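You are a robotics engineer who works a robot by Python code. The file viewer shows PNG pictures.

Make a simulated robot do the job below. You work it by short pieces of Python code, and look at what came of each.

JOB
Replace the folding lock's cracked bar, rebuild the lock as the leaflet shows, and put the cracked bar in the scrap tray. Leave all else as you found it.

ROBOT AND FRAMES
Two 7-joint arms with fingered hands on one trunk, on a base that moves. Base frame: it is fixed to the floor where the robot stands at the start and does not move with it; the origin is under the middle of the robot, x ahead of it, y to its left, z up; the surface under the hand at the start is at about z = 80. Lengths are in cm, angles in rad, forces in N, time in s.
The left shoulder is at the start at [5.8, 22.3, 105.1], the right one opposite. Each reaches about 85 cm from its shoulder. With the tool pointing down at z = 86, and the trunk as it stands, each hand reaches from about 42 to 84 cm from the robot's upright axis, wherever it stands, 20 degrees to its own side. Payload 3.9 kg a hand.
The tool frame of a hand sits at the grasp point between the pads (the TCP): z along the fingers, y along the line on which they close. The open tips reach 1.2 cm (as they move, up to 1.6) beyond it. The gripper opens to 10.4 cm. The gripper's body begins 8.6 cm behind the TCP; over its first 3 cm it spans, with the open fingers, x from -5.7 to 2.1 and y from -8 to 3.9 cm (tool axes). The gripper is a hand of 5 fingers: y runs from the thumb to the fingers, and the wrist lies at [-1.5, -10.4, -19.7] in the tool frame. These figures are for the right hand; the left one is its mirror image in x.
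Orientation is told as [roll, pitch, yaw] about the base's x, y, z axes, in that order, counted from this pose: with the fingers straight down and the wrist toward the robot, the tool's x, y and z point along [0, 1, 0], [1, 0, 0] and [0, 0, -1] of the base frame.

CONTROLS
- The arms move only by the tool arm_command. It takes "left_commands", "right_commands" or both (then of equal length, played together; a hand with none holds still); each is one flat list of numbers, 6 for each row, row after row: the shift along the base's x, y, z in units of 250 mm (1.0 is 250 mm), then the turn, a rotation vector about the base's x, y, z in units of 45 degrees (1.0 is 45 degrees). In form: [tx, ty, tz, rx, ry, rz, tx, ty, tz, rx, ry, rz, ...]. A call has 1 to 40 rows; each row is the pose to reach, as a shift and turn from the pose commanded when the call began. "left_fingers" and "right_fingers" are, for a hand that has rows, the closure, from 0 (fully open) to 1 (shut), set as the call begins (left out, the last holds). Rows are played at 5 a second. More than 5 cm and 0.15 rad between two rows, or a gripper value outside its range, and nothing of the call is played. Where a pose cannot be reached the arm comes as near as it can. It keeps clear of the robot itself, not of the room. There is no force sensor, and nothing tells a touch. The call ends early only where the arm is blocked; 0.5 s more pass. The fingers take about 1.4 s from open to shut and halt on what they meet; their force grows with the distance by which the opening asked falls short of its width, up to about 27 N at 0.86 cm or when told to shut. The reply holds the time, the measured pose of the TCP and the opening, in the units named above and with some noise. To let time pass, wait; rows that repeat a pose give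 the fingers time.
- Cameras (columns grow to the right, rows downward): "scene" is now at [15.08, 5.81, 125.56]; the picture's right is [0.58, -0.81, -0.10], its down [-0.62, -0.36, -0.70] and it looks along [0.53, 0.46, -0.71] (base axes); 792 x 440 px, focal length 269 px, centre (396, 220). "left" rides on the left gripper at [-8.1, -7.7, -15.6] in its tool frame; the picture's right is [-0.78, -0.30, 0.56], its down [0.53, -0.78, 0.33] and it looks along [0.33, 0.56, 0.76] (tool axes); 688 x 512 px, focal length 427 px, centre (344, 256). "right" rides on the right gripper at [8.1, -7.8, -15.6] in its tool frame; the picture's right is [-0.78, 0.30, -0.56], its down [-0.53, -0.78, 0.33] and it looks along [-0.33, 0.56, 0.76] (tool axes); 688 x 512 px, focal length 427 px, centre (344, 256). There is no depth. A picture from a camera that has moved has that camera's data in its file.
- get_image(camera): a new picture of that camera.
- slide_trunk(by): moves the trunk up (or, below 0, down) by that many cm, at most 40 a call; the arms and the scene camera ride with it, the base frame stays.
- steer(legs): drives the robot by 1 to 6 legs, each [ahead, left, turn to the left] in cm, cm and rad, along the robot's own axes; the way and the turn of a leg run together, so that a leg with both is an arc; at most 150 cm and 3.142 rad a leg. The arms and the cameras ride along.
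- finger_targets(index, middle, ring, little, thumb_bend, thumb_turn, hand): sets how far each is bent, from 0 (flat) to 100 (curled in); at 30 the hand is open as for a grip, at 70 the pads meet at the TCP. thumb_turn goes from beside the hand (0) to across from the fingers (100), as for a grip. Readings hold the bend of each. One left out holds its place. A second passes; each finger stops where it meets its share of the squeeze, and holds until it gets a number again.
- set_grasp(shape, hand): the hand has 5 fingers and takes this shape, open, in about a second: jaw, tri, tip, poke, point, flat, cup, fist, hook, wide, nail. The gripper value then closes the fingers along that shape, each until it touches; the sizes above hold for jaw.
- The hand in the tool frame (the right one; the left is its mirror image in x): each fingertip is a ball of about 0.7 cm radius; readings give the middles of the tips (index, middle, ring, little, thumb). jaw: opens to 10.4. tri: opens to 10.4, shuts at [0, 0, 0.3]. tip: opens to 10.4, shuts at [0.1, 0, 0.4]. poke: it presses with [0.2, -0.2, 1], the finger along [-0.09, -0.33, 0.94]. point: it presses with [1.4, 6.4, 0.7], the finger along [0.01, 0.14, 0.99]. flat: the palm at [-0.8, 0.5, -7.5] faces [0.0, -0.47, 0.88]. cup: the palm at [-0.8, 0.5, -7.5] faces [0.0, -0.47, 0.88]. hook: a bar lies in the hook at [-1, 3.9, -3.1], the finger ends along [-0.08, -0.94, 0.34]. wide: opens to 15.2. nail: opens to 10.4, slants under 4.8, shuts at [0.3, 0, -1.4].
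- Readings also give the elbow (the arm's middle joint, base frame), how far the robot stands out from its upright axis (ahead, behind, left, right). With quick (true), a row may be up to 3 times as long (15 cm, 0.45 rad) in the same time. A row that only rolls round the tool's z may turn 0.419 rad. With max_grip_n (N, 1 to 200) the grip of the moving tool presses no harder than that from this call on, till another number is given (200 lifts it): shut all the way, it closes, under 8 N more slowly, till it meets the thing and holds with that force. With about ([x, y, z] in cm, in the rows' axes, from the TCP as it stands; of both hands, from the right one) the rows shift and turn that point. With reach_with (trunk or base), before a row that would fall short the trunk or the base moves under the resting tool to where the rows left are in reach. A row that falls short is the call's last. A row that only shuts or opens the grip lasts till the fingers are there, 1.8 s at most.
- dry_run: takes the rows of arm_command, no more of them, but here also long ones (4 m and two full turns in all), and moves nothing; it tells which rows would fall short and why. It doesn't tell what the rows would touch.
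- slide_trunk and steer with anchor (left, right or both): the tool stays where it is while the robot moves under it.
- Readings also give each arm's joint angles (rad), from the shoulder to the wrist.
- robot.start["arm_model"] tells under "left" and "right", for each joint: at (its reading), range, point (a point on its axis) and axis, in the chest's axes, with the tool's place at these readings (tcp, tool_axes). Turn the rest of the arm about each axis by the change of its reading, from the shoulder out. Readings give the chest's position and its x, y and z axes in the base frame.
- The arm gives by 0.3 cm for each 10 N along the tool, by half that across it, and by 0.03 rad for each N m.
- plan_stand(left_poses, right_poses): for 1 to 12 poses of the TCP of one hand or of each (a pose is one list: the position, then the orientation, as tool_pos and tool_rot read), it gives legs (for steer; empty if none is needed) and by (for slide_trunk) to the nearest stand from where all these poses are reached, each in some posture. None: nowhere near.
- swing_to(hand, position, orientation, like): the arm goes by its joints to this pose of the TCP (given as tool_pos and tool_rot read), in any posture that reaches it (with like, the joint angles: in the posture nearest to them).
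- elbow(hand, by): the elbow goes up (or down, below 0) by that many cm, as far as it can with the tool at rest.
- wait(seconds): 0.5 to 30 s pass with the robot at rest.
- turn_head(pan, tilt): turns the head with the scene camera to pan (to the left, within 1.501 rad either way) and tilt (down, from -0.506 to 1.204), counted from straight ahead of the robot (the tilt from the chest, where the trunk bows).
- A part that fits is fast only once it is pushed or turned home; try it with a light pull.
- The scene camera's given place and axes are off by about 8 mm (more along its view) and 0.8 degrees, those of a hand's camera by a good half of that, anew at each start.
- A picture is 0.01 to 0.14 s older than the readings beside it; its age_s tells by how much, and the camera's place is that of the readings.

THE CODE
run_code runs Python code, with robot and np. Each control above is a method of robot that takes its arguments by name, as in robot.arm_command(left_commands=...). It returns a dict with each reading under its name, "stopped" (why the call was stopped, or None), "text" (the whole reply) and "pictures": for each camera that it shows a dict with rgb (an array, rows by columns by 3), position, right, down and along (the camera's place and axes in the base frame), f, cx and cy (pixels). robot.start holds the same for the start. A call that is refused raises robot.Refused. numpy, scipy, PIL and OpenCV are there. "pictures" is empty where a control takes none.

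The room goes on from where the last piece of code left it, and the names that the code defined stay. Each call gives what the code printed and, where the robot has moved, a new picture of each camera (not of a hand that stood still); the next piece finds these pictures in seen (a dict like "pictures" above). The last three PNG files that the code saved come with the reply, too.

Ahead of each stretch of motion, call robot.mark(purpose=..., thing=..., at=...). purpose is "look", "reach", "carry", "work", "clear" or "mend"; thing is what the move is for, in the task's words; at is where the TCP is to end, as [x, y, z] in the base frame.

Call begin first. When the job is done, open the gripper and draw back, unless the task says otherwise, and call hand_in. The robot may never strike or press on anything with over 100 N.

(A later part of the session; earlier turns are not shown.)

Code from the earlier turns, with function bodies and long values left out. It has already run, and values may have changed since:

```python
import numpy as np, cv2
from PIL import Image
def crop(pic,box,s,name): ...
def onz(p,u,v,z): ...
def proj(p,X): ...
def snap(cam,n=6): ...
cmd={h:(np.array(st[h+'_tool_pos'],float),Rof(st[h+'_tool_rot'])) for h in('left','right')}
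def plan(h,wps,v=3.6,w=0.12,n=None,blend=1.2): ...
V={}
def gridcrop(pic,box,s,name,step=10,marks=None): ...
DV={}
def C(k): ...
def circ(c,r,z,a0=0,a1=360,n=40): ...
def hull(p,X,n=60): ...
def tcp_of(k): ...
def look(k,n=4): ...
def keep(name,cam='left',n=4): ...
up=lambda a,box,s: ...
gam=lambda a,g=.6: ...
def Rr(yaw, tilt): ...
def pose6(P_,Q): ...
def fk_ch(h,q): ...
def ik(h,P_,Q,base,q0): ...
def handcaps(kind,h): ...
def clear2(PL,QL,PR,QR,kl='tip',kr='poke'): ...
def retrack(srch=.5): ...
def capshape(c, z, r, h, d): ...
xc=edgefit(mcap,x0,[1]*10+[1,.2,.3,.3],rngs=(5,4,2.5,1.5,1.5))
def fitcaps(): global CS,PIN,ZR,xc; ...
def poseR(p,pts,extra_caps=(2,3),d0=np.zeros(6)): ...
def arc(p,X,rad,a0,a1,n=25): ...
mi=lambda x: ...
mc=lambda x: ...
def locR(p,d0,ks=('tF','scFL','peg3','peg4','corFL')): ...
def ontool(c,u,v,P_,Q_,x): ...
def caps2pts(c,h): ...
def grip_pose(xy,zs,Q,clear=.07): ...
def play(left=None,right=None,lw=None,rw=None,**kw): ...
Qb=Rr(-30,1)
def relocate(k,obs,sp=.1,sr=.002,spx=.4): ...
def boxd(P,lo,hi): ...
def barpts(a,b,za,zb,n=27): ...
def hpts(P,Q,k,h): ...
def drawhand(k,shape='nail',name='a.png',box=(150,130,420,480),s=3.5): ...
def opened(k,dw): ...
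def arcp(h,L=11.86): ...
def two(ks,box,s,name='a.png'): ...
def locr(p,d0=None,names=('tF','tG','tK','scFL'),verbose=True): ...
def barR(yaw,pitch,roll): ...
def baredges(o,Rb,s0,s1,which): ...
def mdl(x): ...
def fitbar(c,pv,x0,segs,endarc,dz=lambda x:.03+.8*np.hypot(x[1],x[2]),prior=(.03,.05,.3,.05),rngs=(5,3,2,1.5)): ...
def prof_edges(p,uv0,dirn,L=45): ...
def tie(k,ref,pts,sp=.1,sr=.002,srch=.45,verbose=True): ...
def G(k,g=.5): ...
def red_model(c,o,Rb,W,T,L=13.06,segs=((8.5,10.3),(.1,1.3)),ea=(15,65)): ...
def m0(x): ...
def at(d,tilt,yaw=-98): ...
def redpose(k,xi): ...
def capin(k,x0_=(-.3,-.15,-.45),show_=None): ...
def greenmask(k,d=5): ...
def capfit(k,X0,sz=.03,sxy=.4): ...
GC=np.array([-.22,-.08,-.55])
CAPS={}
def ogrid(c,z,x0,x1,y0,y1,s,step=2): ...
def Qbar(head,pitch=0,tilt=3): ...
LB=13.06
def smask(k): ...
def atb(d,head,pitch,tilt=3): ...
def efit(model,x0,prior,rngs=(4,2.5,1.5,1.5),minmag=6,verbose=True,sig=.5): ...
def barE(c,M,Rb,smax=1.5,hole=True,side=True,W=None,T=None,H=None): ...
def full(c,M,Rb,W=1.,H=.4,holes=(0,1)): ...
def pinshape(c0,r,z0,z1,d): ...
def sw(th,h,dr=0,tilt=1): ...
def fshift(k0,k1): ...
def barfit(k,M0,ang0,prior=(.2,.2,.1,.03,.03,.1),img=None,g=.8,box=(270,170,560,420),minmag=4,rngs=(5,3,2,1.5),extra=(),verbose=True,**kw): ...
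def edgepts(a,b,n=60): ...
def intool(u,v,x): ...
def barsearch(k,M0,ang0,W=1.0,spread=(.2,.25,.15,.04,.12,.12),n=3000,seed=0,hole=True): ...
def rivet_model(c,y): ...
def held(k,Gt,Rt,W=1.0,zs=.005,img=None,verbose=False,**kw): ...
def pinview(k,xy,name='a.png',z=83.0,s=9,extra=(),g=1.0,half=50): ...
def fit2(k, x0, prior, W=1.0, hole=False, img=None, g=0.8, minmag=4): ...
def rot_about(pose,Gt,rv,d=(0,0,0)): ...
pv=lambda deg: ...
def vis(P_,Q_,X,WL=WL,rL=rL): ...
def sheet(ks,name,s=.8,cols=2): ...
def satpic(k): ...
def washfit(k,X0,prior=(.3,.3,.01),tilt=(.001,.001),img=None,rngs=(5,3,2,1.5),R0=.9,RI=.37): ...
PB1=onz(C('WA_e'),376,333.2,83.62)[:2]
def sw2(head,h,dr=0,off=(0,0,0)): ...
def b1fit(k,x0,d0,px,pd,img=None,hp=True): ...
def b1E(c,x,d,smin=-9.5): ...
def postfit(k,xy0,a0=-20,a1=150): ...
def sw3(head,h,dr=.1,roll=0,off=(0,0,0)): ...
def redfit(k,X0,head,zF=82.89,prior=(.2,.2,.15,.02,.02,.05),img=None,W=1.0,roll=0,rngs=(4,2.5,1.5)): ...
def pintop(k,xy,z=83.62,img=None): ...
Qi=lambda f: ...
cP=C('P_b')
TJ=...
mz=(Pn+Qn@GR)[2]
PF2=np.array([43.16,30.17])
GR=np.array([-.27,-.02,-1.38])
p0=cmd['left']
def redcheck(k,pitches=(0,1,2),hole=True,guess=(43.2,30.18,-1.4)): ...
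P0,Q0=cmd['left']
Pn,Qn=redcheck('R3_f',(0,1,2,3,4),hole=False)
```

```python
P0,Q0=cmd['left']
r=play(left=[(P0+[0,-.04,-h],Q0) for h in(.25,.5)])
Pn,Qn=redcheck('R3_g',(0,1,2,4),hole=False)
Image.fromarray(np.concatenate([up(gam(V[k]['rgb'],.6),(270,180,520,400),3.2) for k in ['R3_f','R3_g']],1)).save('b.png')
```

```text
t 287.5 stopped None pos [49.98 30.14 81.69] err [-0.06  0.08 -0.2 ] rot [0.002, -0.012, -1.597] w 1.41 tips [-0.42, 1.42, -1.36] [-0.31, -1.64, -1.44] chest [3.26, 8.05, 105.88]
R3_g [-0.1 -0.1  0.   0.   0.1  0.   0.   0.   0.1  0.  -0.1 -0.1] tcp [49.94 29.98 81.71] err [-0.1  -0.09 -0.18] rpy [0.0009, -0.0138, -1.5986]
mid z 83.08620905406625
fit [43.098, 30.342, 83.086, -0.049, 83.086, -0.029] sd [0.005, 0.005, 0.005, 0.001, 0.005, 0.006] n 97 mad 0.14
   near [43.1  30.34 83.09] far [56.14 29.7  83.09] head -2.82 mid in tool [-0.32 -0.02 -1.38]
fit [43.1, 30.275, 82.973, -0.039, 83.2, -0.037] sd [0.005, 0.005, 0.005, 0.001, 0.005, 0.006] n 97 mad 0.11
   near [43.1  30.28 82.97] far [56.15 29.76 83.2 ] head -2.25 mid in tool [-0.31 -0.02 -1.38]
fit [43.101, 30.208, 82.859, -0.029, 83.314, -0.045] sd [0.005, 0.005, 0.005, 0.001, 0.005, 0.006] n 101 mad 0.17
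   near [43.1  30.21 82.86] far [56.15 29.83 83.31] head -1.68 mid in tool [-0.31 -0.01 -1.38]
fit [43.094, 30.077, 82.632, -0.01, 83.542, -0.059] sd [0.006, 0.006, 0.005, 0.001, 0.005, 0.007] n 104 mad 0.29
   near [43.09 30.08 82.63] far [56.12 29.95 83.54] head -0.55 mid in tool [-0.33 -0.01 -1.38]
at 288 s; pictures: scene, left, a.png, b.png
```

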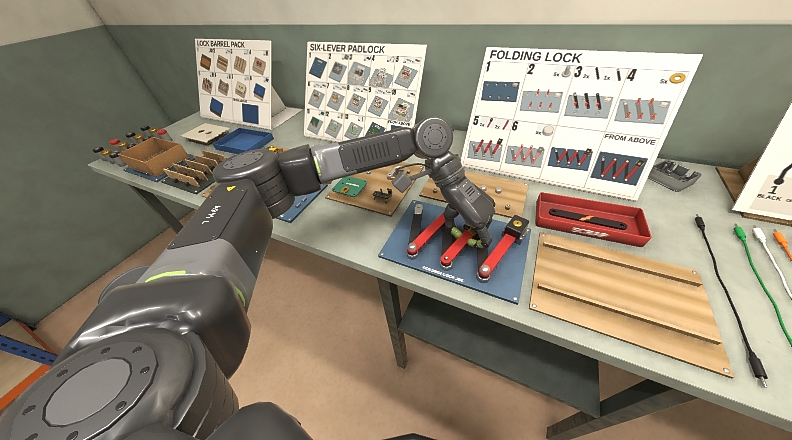

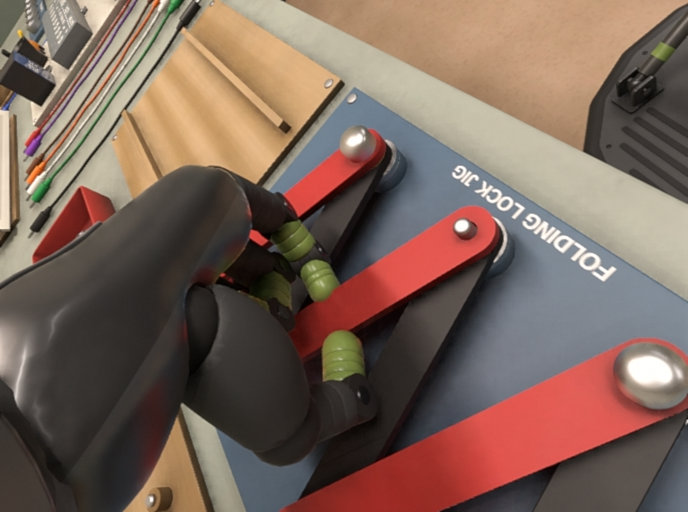

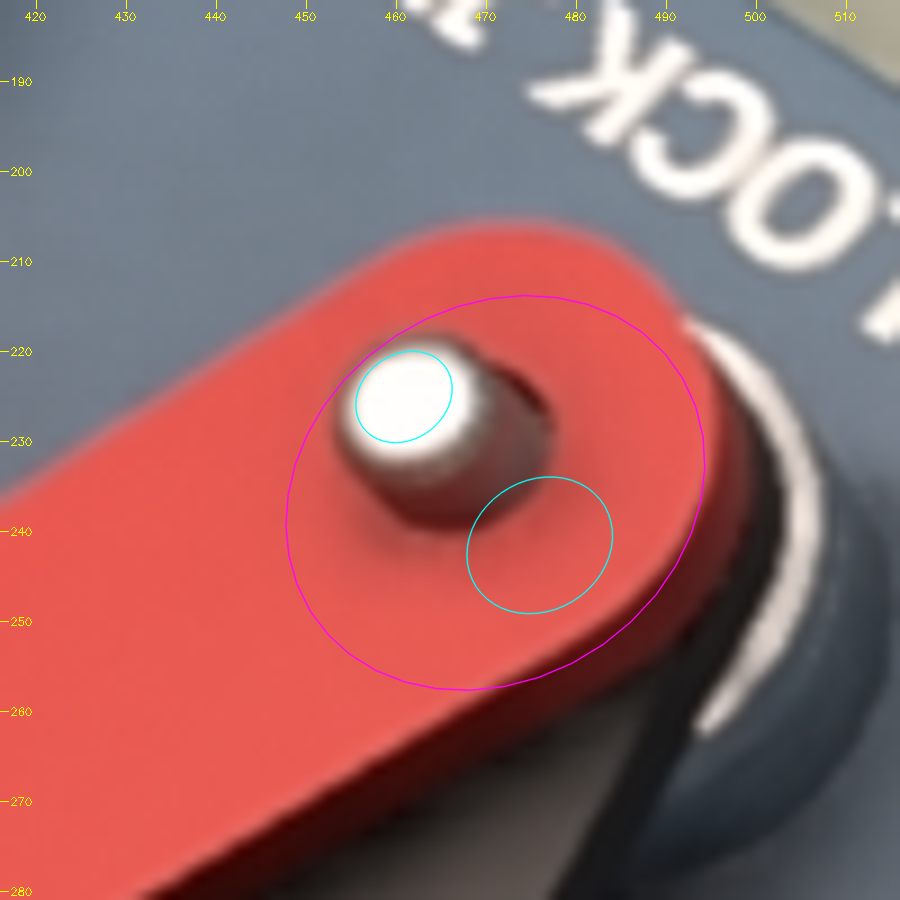

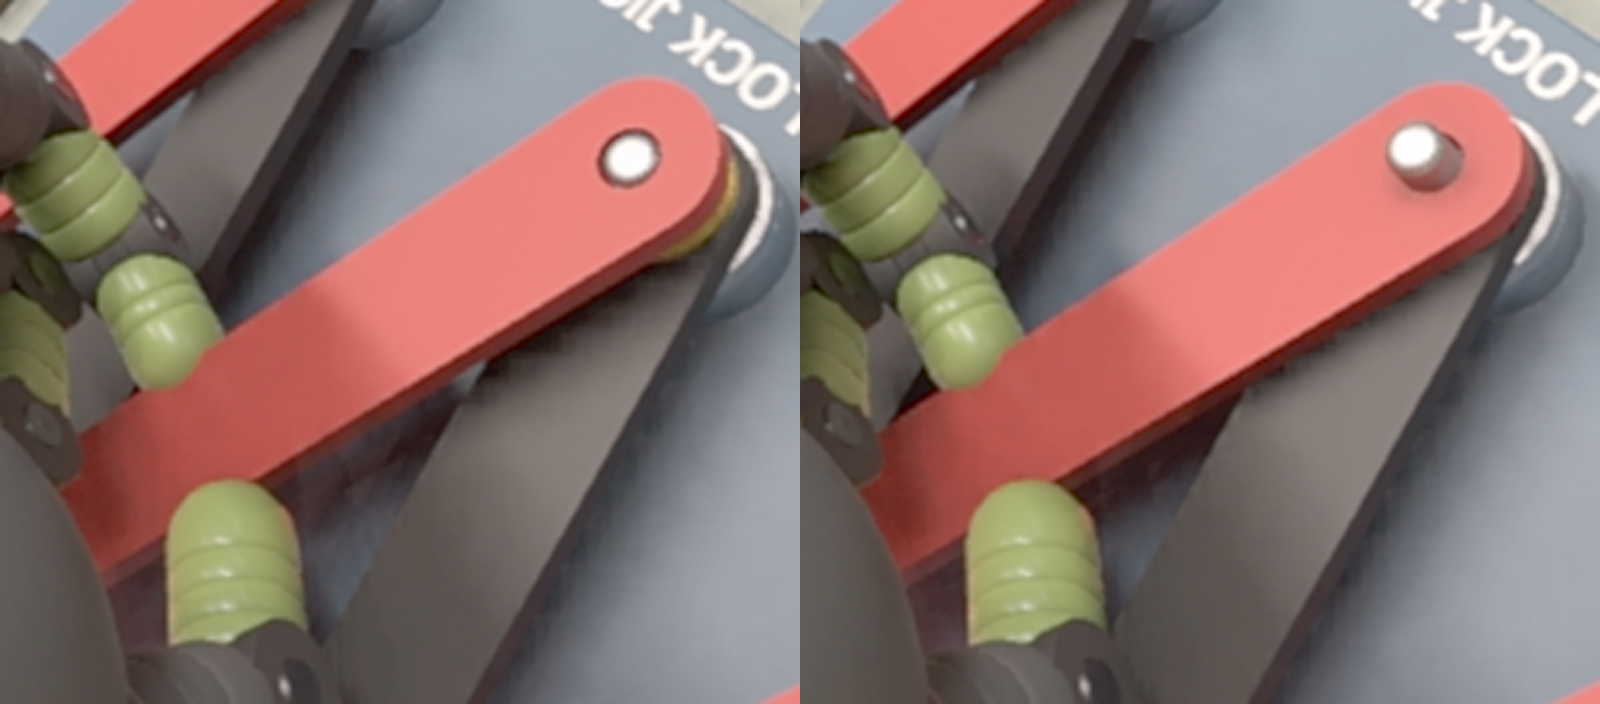

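```python
P0,Q0=cmd['left']
robot.mark(purpose='clear',thing='red bar 2',at=[float(v) for v in P0+[0,0,1.0]])
r=play(left=[(P0,Q0),(P0+[0,0,.1],Q0),(P0+[0,0,.5],Q0)],lw=2.4)
keep('R3_h');Pn,Qn=tie('R3_h','P_b',TJ,sp=.12,verbose=False)
fit2('R3_h',[43.15,30.2,82.89,np.radians(-1.35),82.89,0],[.2,.2,.005,.03,.005,.05],img='a.png')
print(CAPS,GC,xc[11:])
for k in ['park1_a','park1_b','park2_a','park2_b','park3_a','park3_b','B1_b','B1_c','B1_d','F2_b','F2_c','F2_d','B2_a','B2_b','B2_c','B2_d','B2_e']:
    r_=V[k]['r'];print(k,tcp_of(k)[0],r_['left_tool_pos'],r_['left_tool_rot'],r_['left_grip_width'],k in DV)
sheet(['park1_a','park2_b','park3_b','B2_a','B2_c','B2_e'],'b.png',.85,3)
```

```text
t 289.3 stopped None pos [49.9  30.01 82.12] err [-0.14 -0.05 -0.27] rot [0.002, -0.014, -1.598] w 2.4 tips [-0.17, 1.89, -1.43] [-0.28, -2.01, -1.42] chest [3.25, 8.04, 105.88]
R3_h [-0.1 -0.1  0.   0.   0.1  0.  -0.   0.1  0.   0.  -0.  -0.1] tcp [49.91 29.94 82.15] err [-0.13 -0.13 -0.24] rpy [0.0021, -0.0151, -1.5994]
fit [43.137, 30.271, 82.891, -0.038, 82.89, -0.039] sd [0.005, 0.005, 0.005, 0.001, 0.005, 0.006] n 105 mad 0.15
   near [43.14 30.27 82.89] far [56.19 29.78 82.89] head -2.15 mid in tool [-0.25 -0.07 -0.74]
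{'F2': array([70.37, 32.14, 80.5 ]), 'B2': array([69.05, 35.59, 80.41]), 'B1': array([67.9 , 39.99, 80.5 ])} [-0.22 -0.08 -0.55] [0.8  0.87 0.13]
park1_a [68.09 40.26 80.86] [68.01, 40.48, 80.91] [0.002, -0.011, -0.529] 0.98 True
park1_b [68.08 40.2  79.86] [68.08, 40.42, 79.81] [0.004, -0.012, -0.527] 2.54 True
park2_a [69.35 36.1  80.59] [69.3, 36.3, 80.72] [0.001, -0.013, -0.525] 0.81 True
park2_b [69.39 36.14 80.09] [69.48, 36.42, 80.28] [0.003, -0.014, -0.52] 2.65 True
park3_a [70.65 32.15 80.72] [70.58, 32.31, 80.72] [0.002, -0.015, -0.524] 0.78 True
park3_b [70.55 32.24 80.27] [70.51, 32.61, 80.31] [0.004, -0.016, -0.521] 3.03 True
B1_b [54.93 37.18 82.62] [54.89, 37.2, 82.61] [0.004, -0.013, -0.528] 2.68 True
B1_c [54.58 37.09 82.67] [54.59, 37.22, 82.65] [0.004, -0.013, -0.528] 0.97 True
B1_d [54.49 37.11 83.13] [54.56, 37.29, 83.09] [0.004, -0.013, -0.528] 0.97 True
F2_b [43.21 30.36 82.94] [43.28, 30.42, 82.84] [0.001, -0.014, -0.52] 2.65 True
F2_c [43.39 30.46 82.77] [43.37, 30.48, 82.73] [0.001, -0.014, -0.52] 0.99 False
F2_d [43.17 30.55 83.39] [43.28, 30.58, 83.35] [0.003, -0.014, -0.52] 0.88 True
B2_a [56.12 30.02 85.17] [56.13, 30.11, 85.16] [-0.004, -0.015, -0.528] 2.67 True
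B2_b [56.18 30.09 83.74] [56.3, 30.3, 83.75] [-0.004, -0.015, -0.529] 2.67 True
B2_c [56.23 30.23 83.78] [56.2, 30.25, 83.77] [-0.004, -0.015, -0.529] 0.86 False
B2_d [56.06 30.04 84.55] [56.28, 30.15, 84.52] [-0.004, -0.015, -0.529] 0.83 True
B2_e [56.25 30.19 84.56] [56.28, 30.15, 84.52] [-0.004, -0.015, -0.529] 0.83 False
at 289 s; pictures: scene, left, a.png, b.png
```

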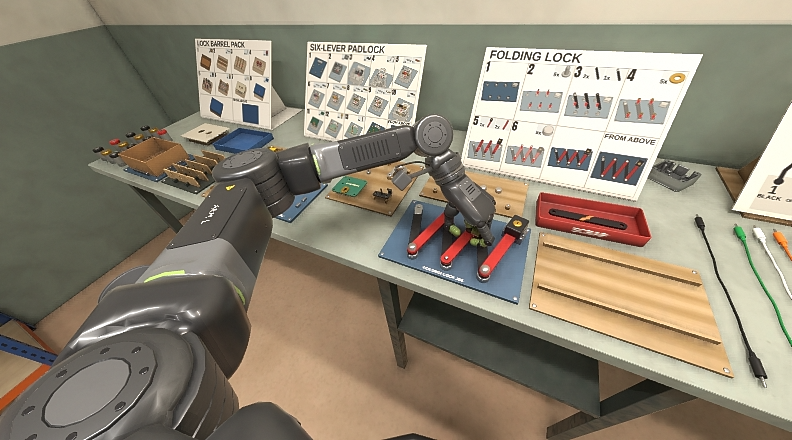

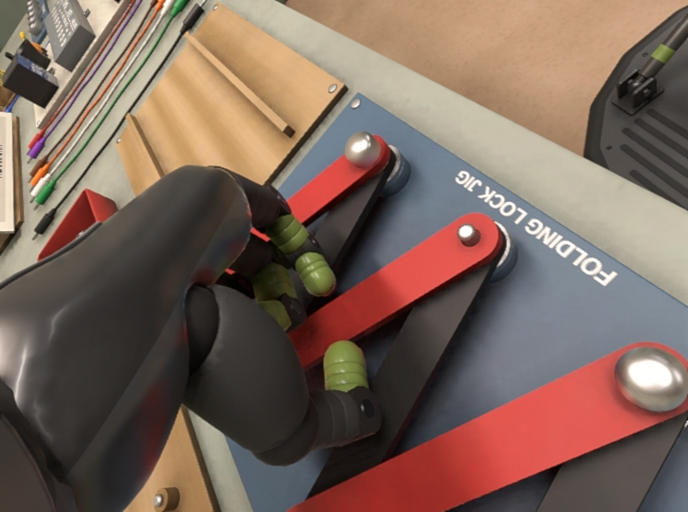

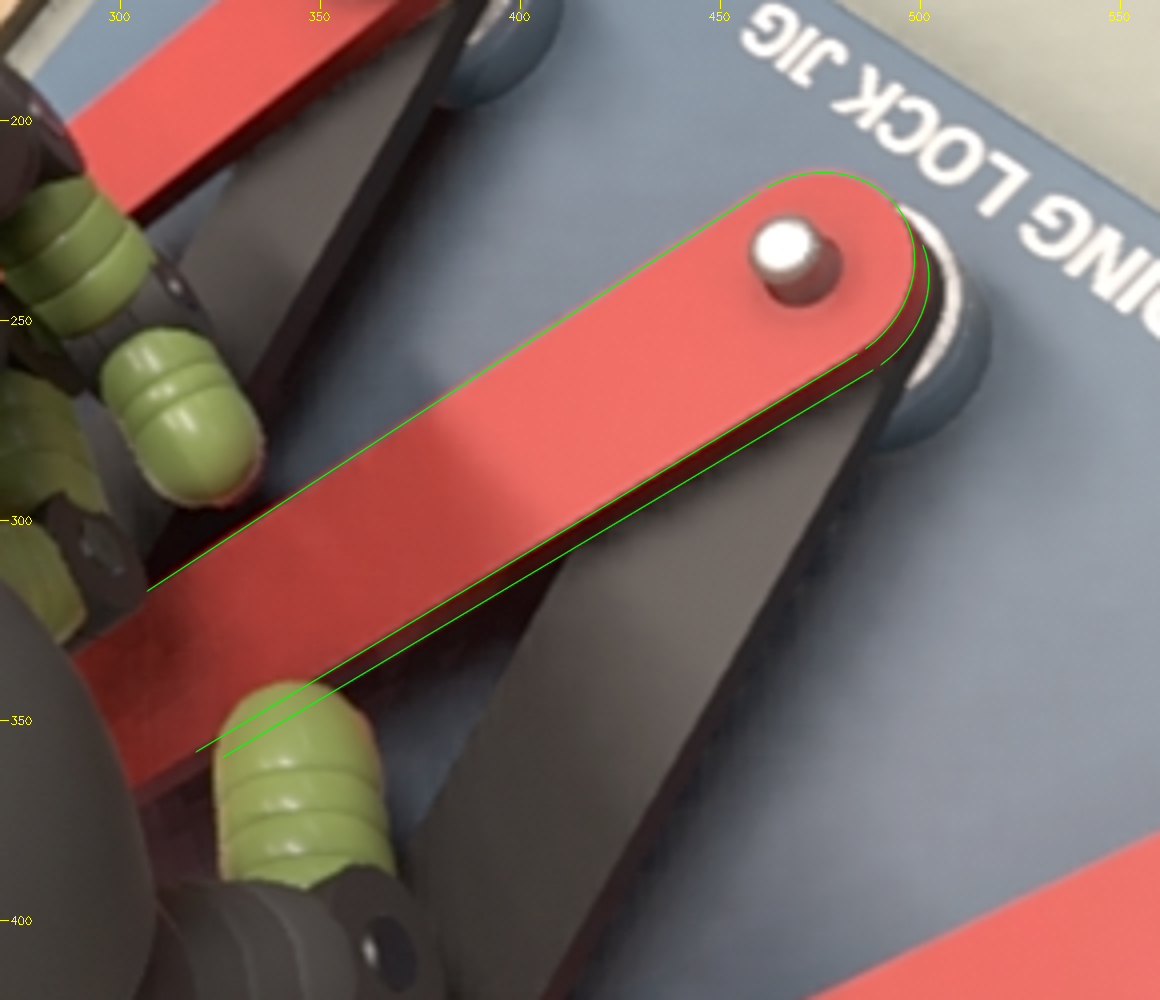

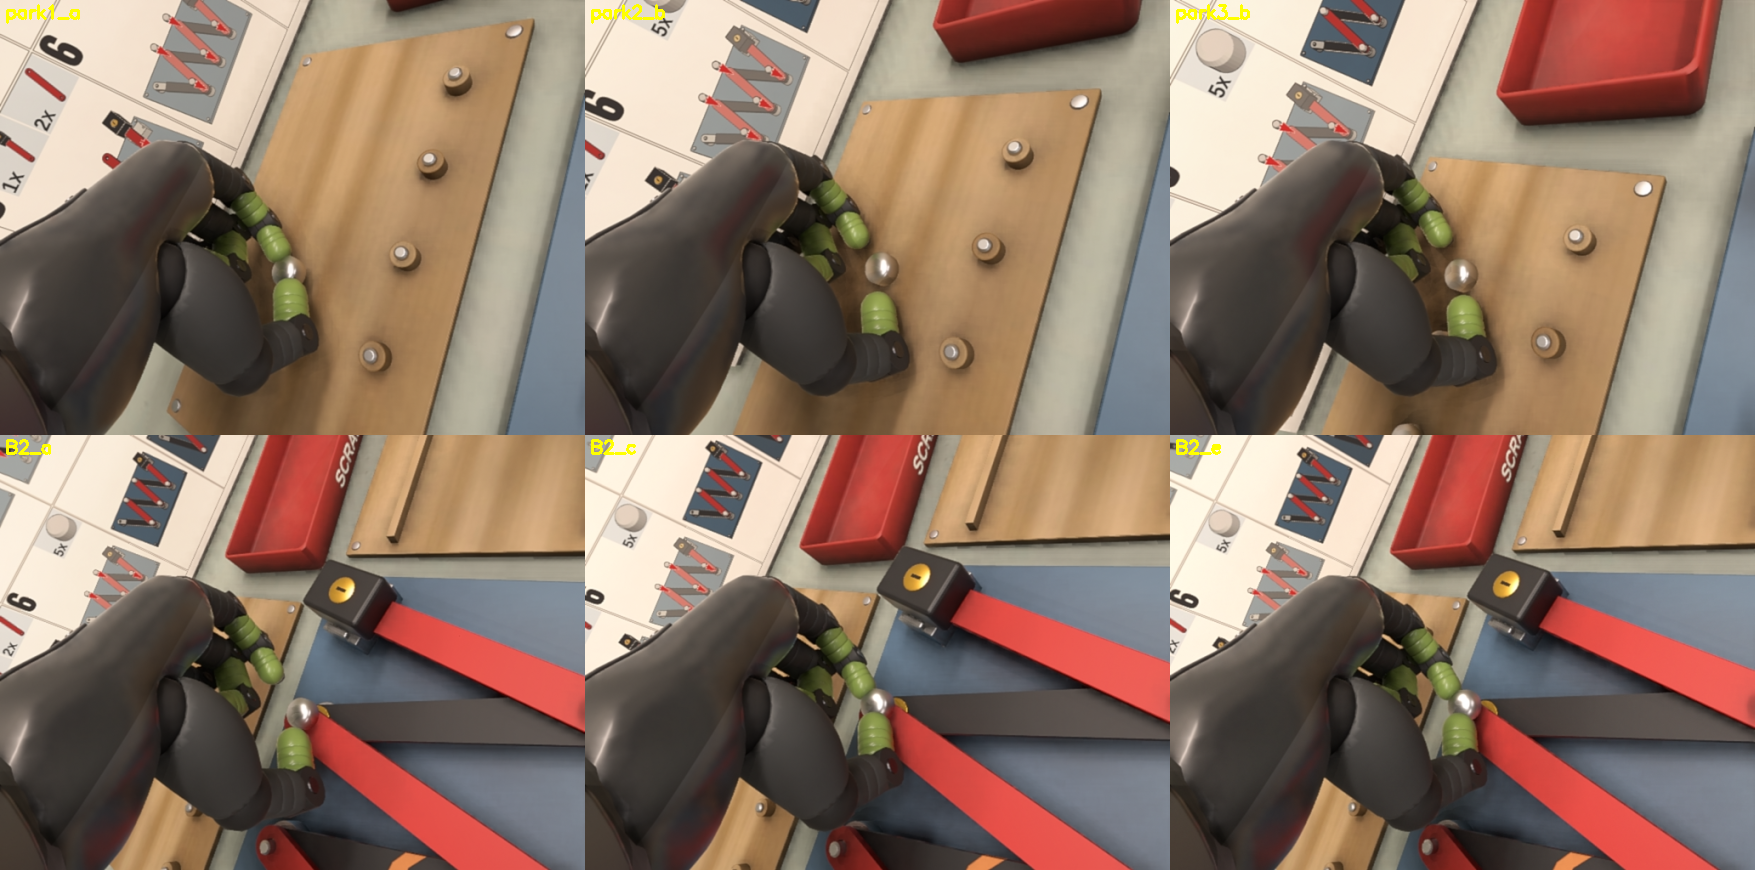

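```python
P0,Q0=cmd['left']
CB=CAPS['B1'].copy()
Pt=CB-Qb@np.array([-.25,-.08,-.6])+[.05,.25,.08]
robot.mark(purpose='reach',thing='cap',at=[float(v) for v in Pt])
ps=plan('left',[(P0+[0,0,2.4],Q0),([58,34.5,85.2],Rr(-61,1)),(Pt+[-1,-.6,3.8],Qb),(Pt+[0,0,1.4],Qb)],v=3.4,w=.13,blend=.8);print(len(ps),np.array([p for p,_ in ps]))
r=play(left=ps,lw=2.7);look('K1_a')
def capin2(k,X0,img=None,sz=.01):
    y=capfit(k,X0,sz);c=C(k);P_,Q_=tcp_of(k);print('   cap',y,'tool',Q_.T@(y-P_))
    if img:u,v=proj(c,y+[0,0,.4]).astype(int);gridcrop(G(k,.7),(u-45,v-45,u+45,v+45),9,img,marks=[(hull(c,y+capshape((0,0),0,*xc[11:])),(0,255,255))])
    return y
y=capin2('K1_a',CB,'a.png')
s=snap('scene',10);crop(s,(380,170,560,310),6,'b.png')
```

```text
12 [[50.04 30.07 83.07]
 [50.34 30.23 84.63]
 [52.22 31.28 84.9 ]
 [54.21 32.39 85.  ]
 [56.2  33.5  85.11]
 [58.22 34.63 85.14]
 [60.43 35.91 84.82]
 [62.65 37.2  84.48]
 [64.87 38.49 84.13]
 [67.02 39.74 83.57]
 [67.89 40.25 82.  ]
 [68.15 40.41 81.38]]
t 292.2 stopped None pos [68.09 40.13 81.23] err [-0.06 -0.28 -0.15] rot [-0.004, -0.009, -0.526] w 2.7 tips [-0.14, 2.1, -1.35] [-0.21, -2.09, -1.54] chest [3.47, 8.1, 105.45]
K1_a feat 1 rms 0.05 tcp [68.08 39.93 81.32] rpy [-0.0045, -0.0093, -0.525] err [-0.07 -0.48 -0.06]
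fit [67.9, 39.976, 80.496] sd [0.009, 0.005, 0.011] n 46 mad px 0.12
   cap [67.9  39.98 80.5 ] tool [-0.05 -0.19  0.82]
at 292 s; pictures: scene, left, a.png, b.png
```

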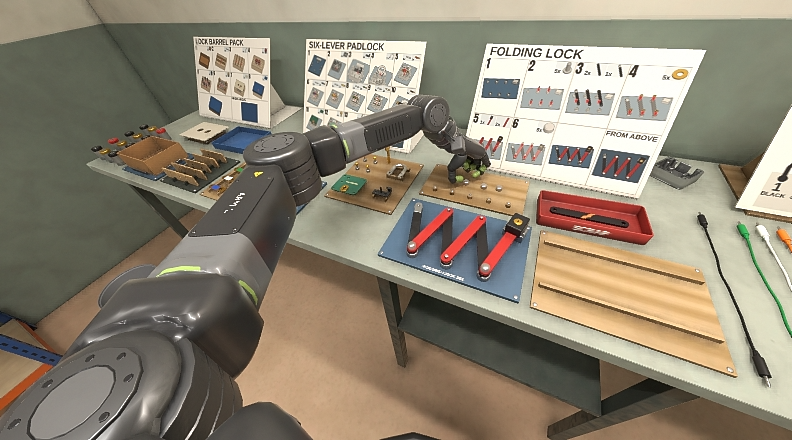

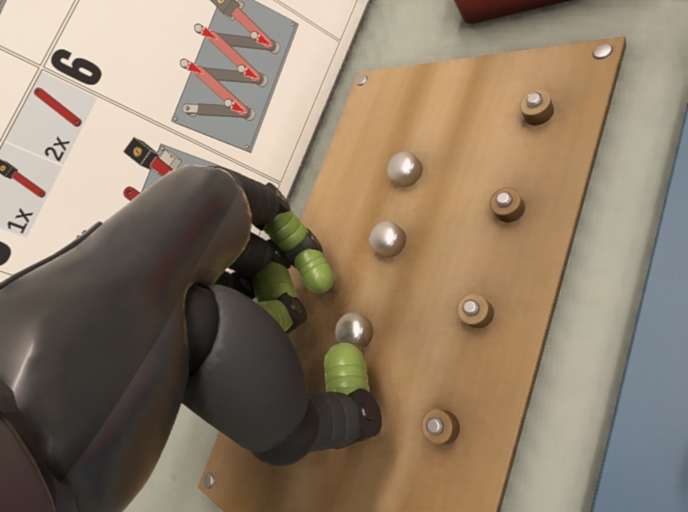

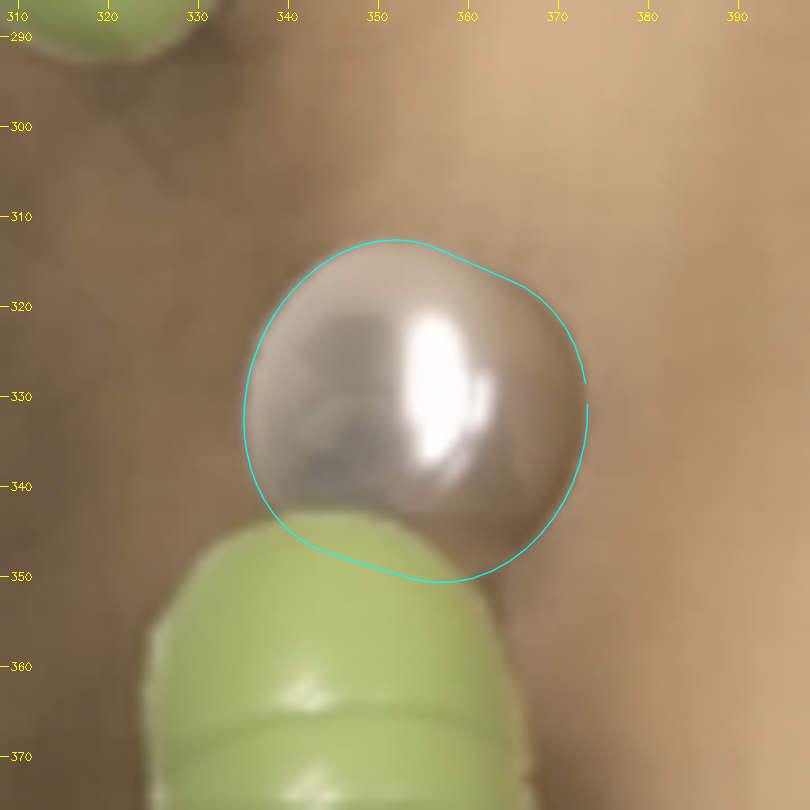

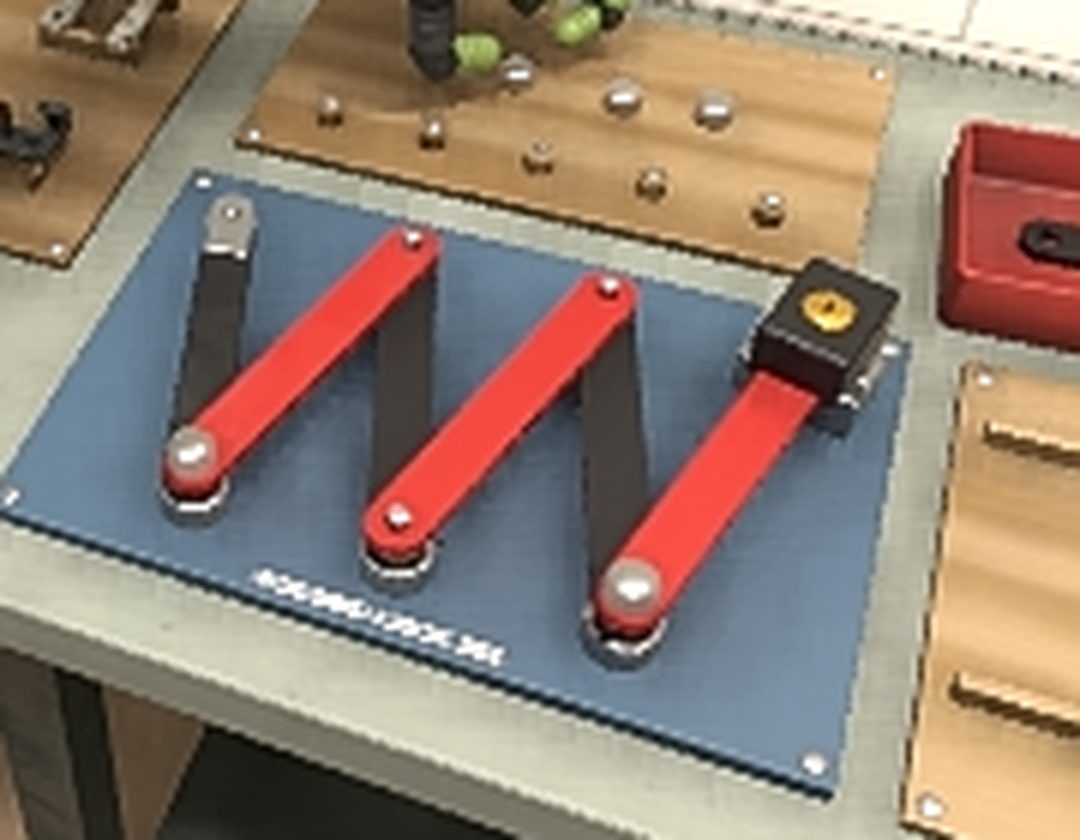

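```python
P0,Q0=cmd['left'];d=Q0@np.array([.19,-.11,1.39])
r=play(left=[(P0+d*np.array([g,g,f]),Q0) for g,f in ((.7,.4),(1,.8),(1,1))])
look('K1_b');y=capin2('K1_b',CB,'a.png')
```

```text
t 293.2 stopped None pos [68.07 40.36 79.89] err [-0.1  -0.26 -0.1 ] rot [-0.001, -0.011, -0.526] w 2.7 tips [-0.27, 2.11, -1.44] [-0.21, -2.09, -1.54] chest [3.47, 8.09, 105.45]
K1_b feat 1 rms 0.03 tcp [68.08 40.24 79.93] rpy [-0.0019, -0.0101, -0.5252] err [-0.09 -0.38 -0.06]
fit [67.903, 39.986, 80.498] sd [0.009, 0.005, 0.01] n 57 mad px 0.18
   cap [67.9  39.99 80.5 ] tool [-0.31 -0.02 -0.57]
at 293 s; pictures: scene, left, a.png
```

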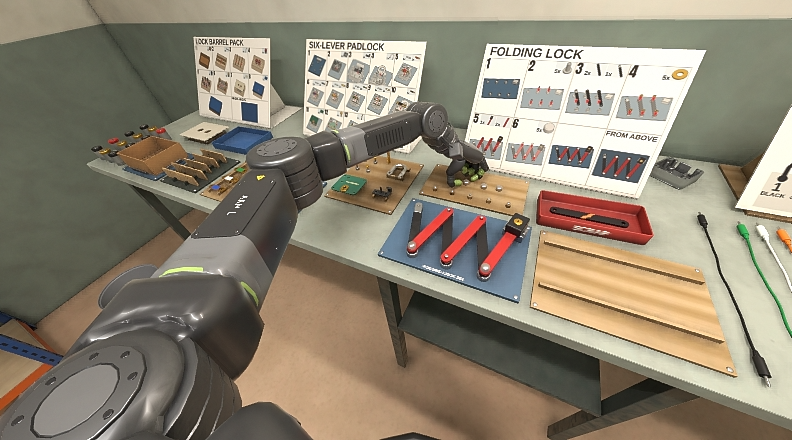

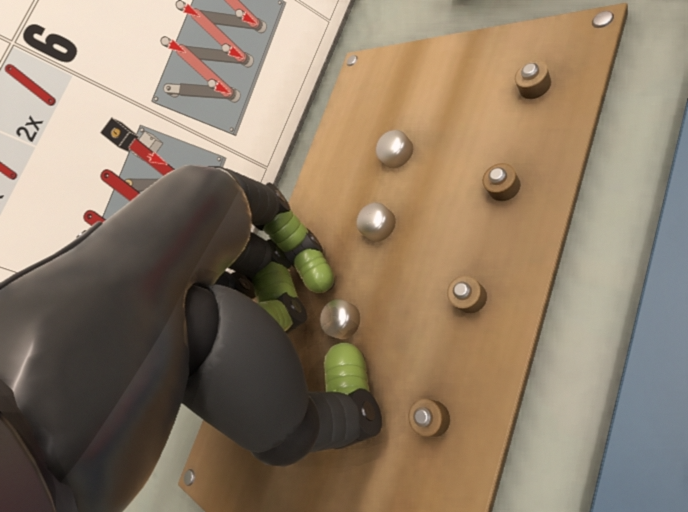

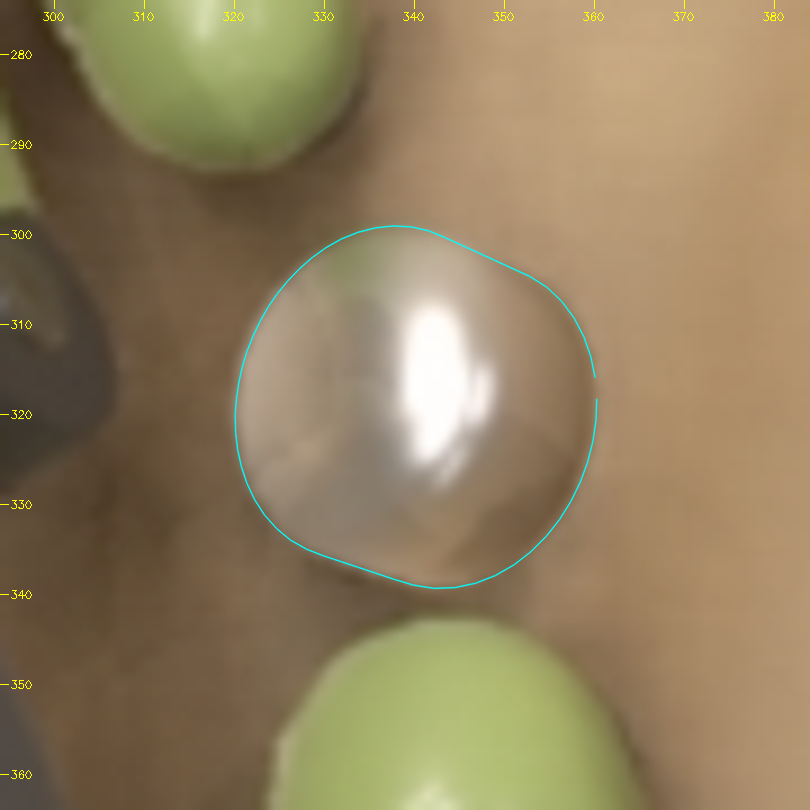

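```python
P0,Q0=cmd['left'];P1=P0+Q0@np.array([-.04,.02,0])
r=play(left=[(P1,Q0)]*6,lw=0,max_grip_n=6)
look('K1_c');y=capin2('K1_c',y)
if .8<r['left_grip_width']<1.3:
    robot.mark(purpose='carry',thing='cap',at=[54.6,37.15,82.6])
    r=play(left=[(P1+[0,0,h],Q0) for h in (.25,.7,1.4)])
look('K1_d');Pn,Qn=tcp_of('K1_d');y=capin2('K1_d',Pn+Qn@np.array([-.27,-.05,-.55]),'a.png',sz=.05)
two(['K1_c','K1_d'],(290,270,390,370),8,'b.png')
```

```text
t 295.1 stopped None pos [68.13 40.37 80.02] err [-0.04 -0.2   0.03] rot [-0.001, -0.011, -0.526] w 1.07 tips [-0.27, 1.15, -1.38] [-0.31, -1.42, -1.46] chest [3.47, 8.09, 105.45]
K1_c feat 2 rms 0.18 tcp [68.12 40.16 79.92] rpy [-0.001, -0.0098, -0.5269] err [-0.04 -0.41 -0.07]
fit [67.937, 39.857, 80.499] sd [0.009, 0.005, 0.01] n 34 mad px 0.09
   cap [67.94 39.86 80.5 ] tool [-0.36 -0.   -0.57]
t 296.2 stopped None pos [68.13 40.4  81.2 ] err [-0.04 -0.17 -0.19] rot [-0.001, -0.01, -0.526] w 1.04 tips [-0.29, 1.24, -1.29] [-0.31, -1.42, -1.46] chest [3.48, 8.09, 105.45]
K1_d feat 0 rms 0 tcp [68.12 40.44 81.23] rpy [-0.0022, -0.0096, -0.5255] err [-0.05 -0.13 -0.16]
fit [67.896, 40.109, 81.802] sd [0.03, 0.008, 0.039] n 30 mad px 0.1
   cap [67.9  40.11 81.8 ] tool [-0.4  -0.02 -0.57]
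at 296 s; pictures: scene, left, a.png, b.png
```

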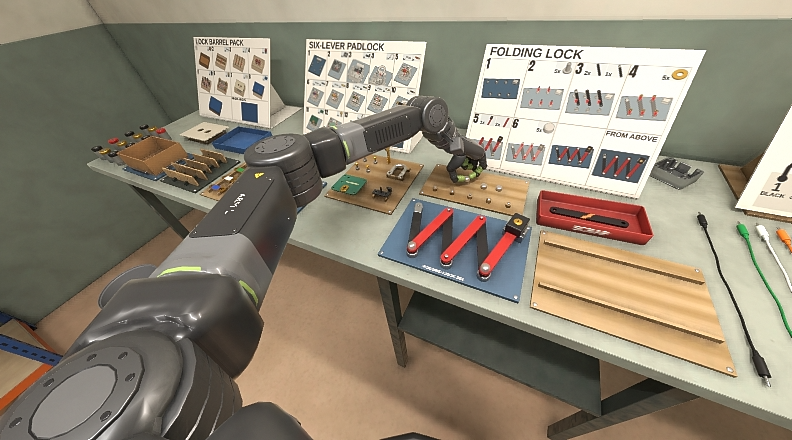

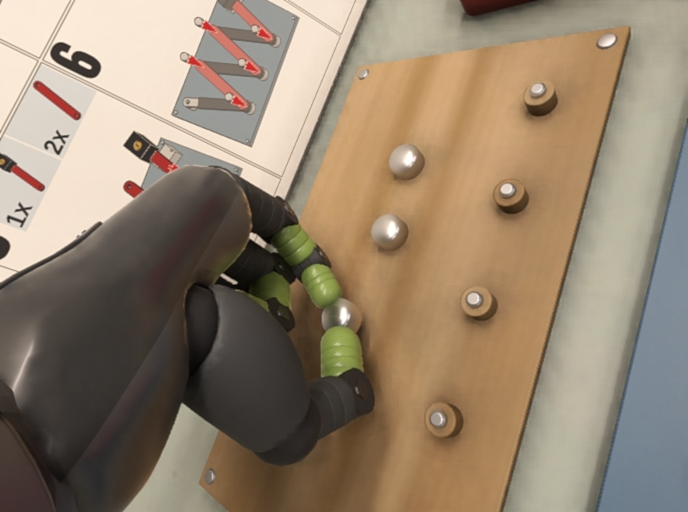

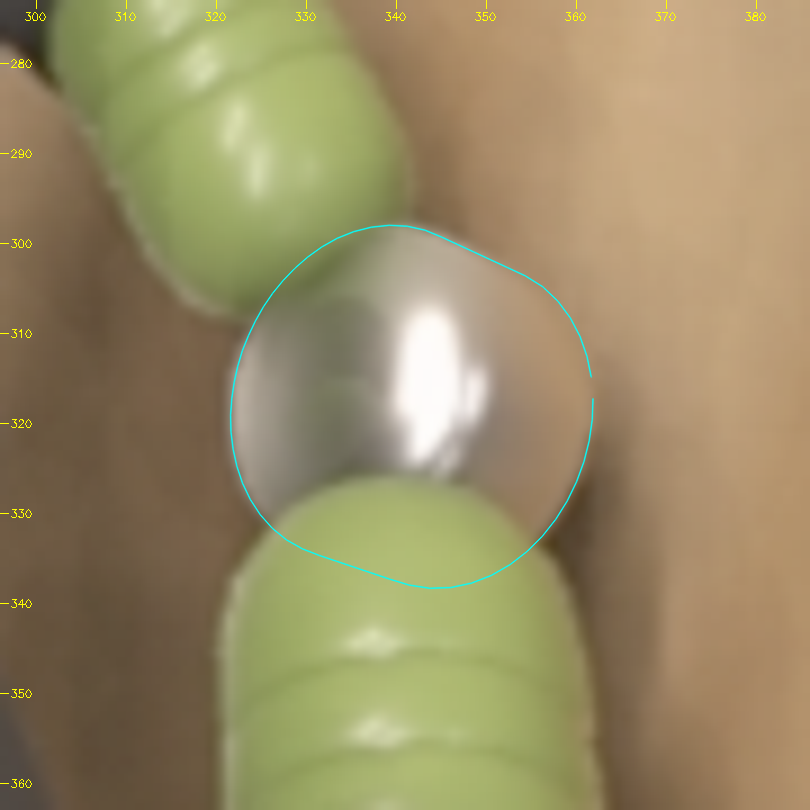

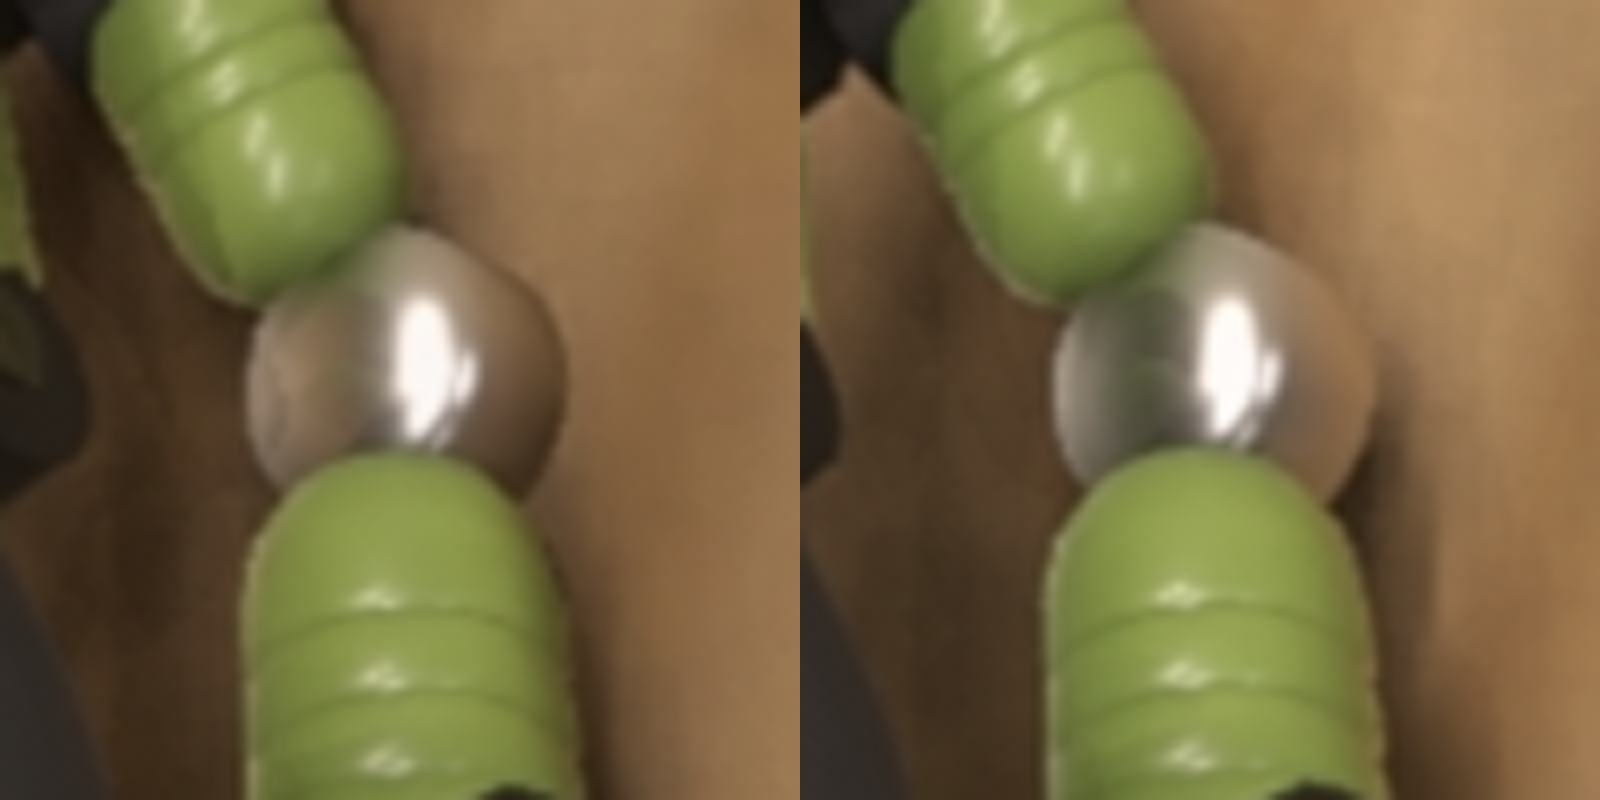

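```python
GK=np.array([-.40,-.02,-.57]);ERRc=np.array([-.1,-.24,-.1])
P0,Q0=cmd['left'];Pt=np.r_[PB1,83.65+2.5]-Q0@GK-ERRc
ps=plan('left',[(P0+[-1.0,-.3,3.0],Q0),(Pt+[3.5,.8,.3],Q0),(Pt,Q0)],v=3.0,blend=1.0);print(len(ps))
r=play(left=ps)
look('K1_e');Pn,Qn=tcp_of('K1_e');y=capin2('K1_e',Pn+Qn@GK,'b.png',sz=.01)
pinview('K1_e',PB1,g=.7,half=45,extra=[(proj(C('K1_e'),circ(PB1,.37,83.14)),(255,0,255))])
```

```text
8
t 298.1 stopped None pos [54.53 37.19 85.52] err [-0.17 -0.25 -0.16] rot [0.001, -0.011, -0.526] w 0.99 tips [-0.23, 1.14, -1.4] [-0.25, -1.34, -1.49] chest [3.47, 8.21, 105.82]
K1_e feat 4 rms 0.15 tcp [54.55 37.11 85.6 ] rpy [0.0002, -0.0124, -0.525] err [-0.15 -0.33 -0.08]
fit [54.29, 36.85, 86.171] sd [0.009, 0.005, 0.01] n 33 mad px 0.11
   cap [54.29 36.85 86.17] tool [-0.36 -0.09 -0.57]
at 298 s; pictures: scene, left, b.png, a.png
```

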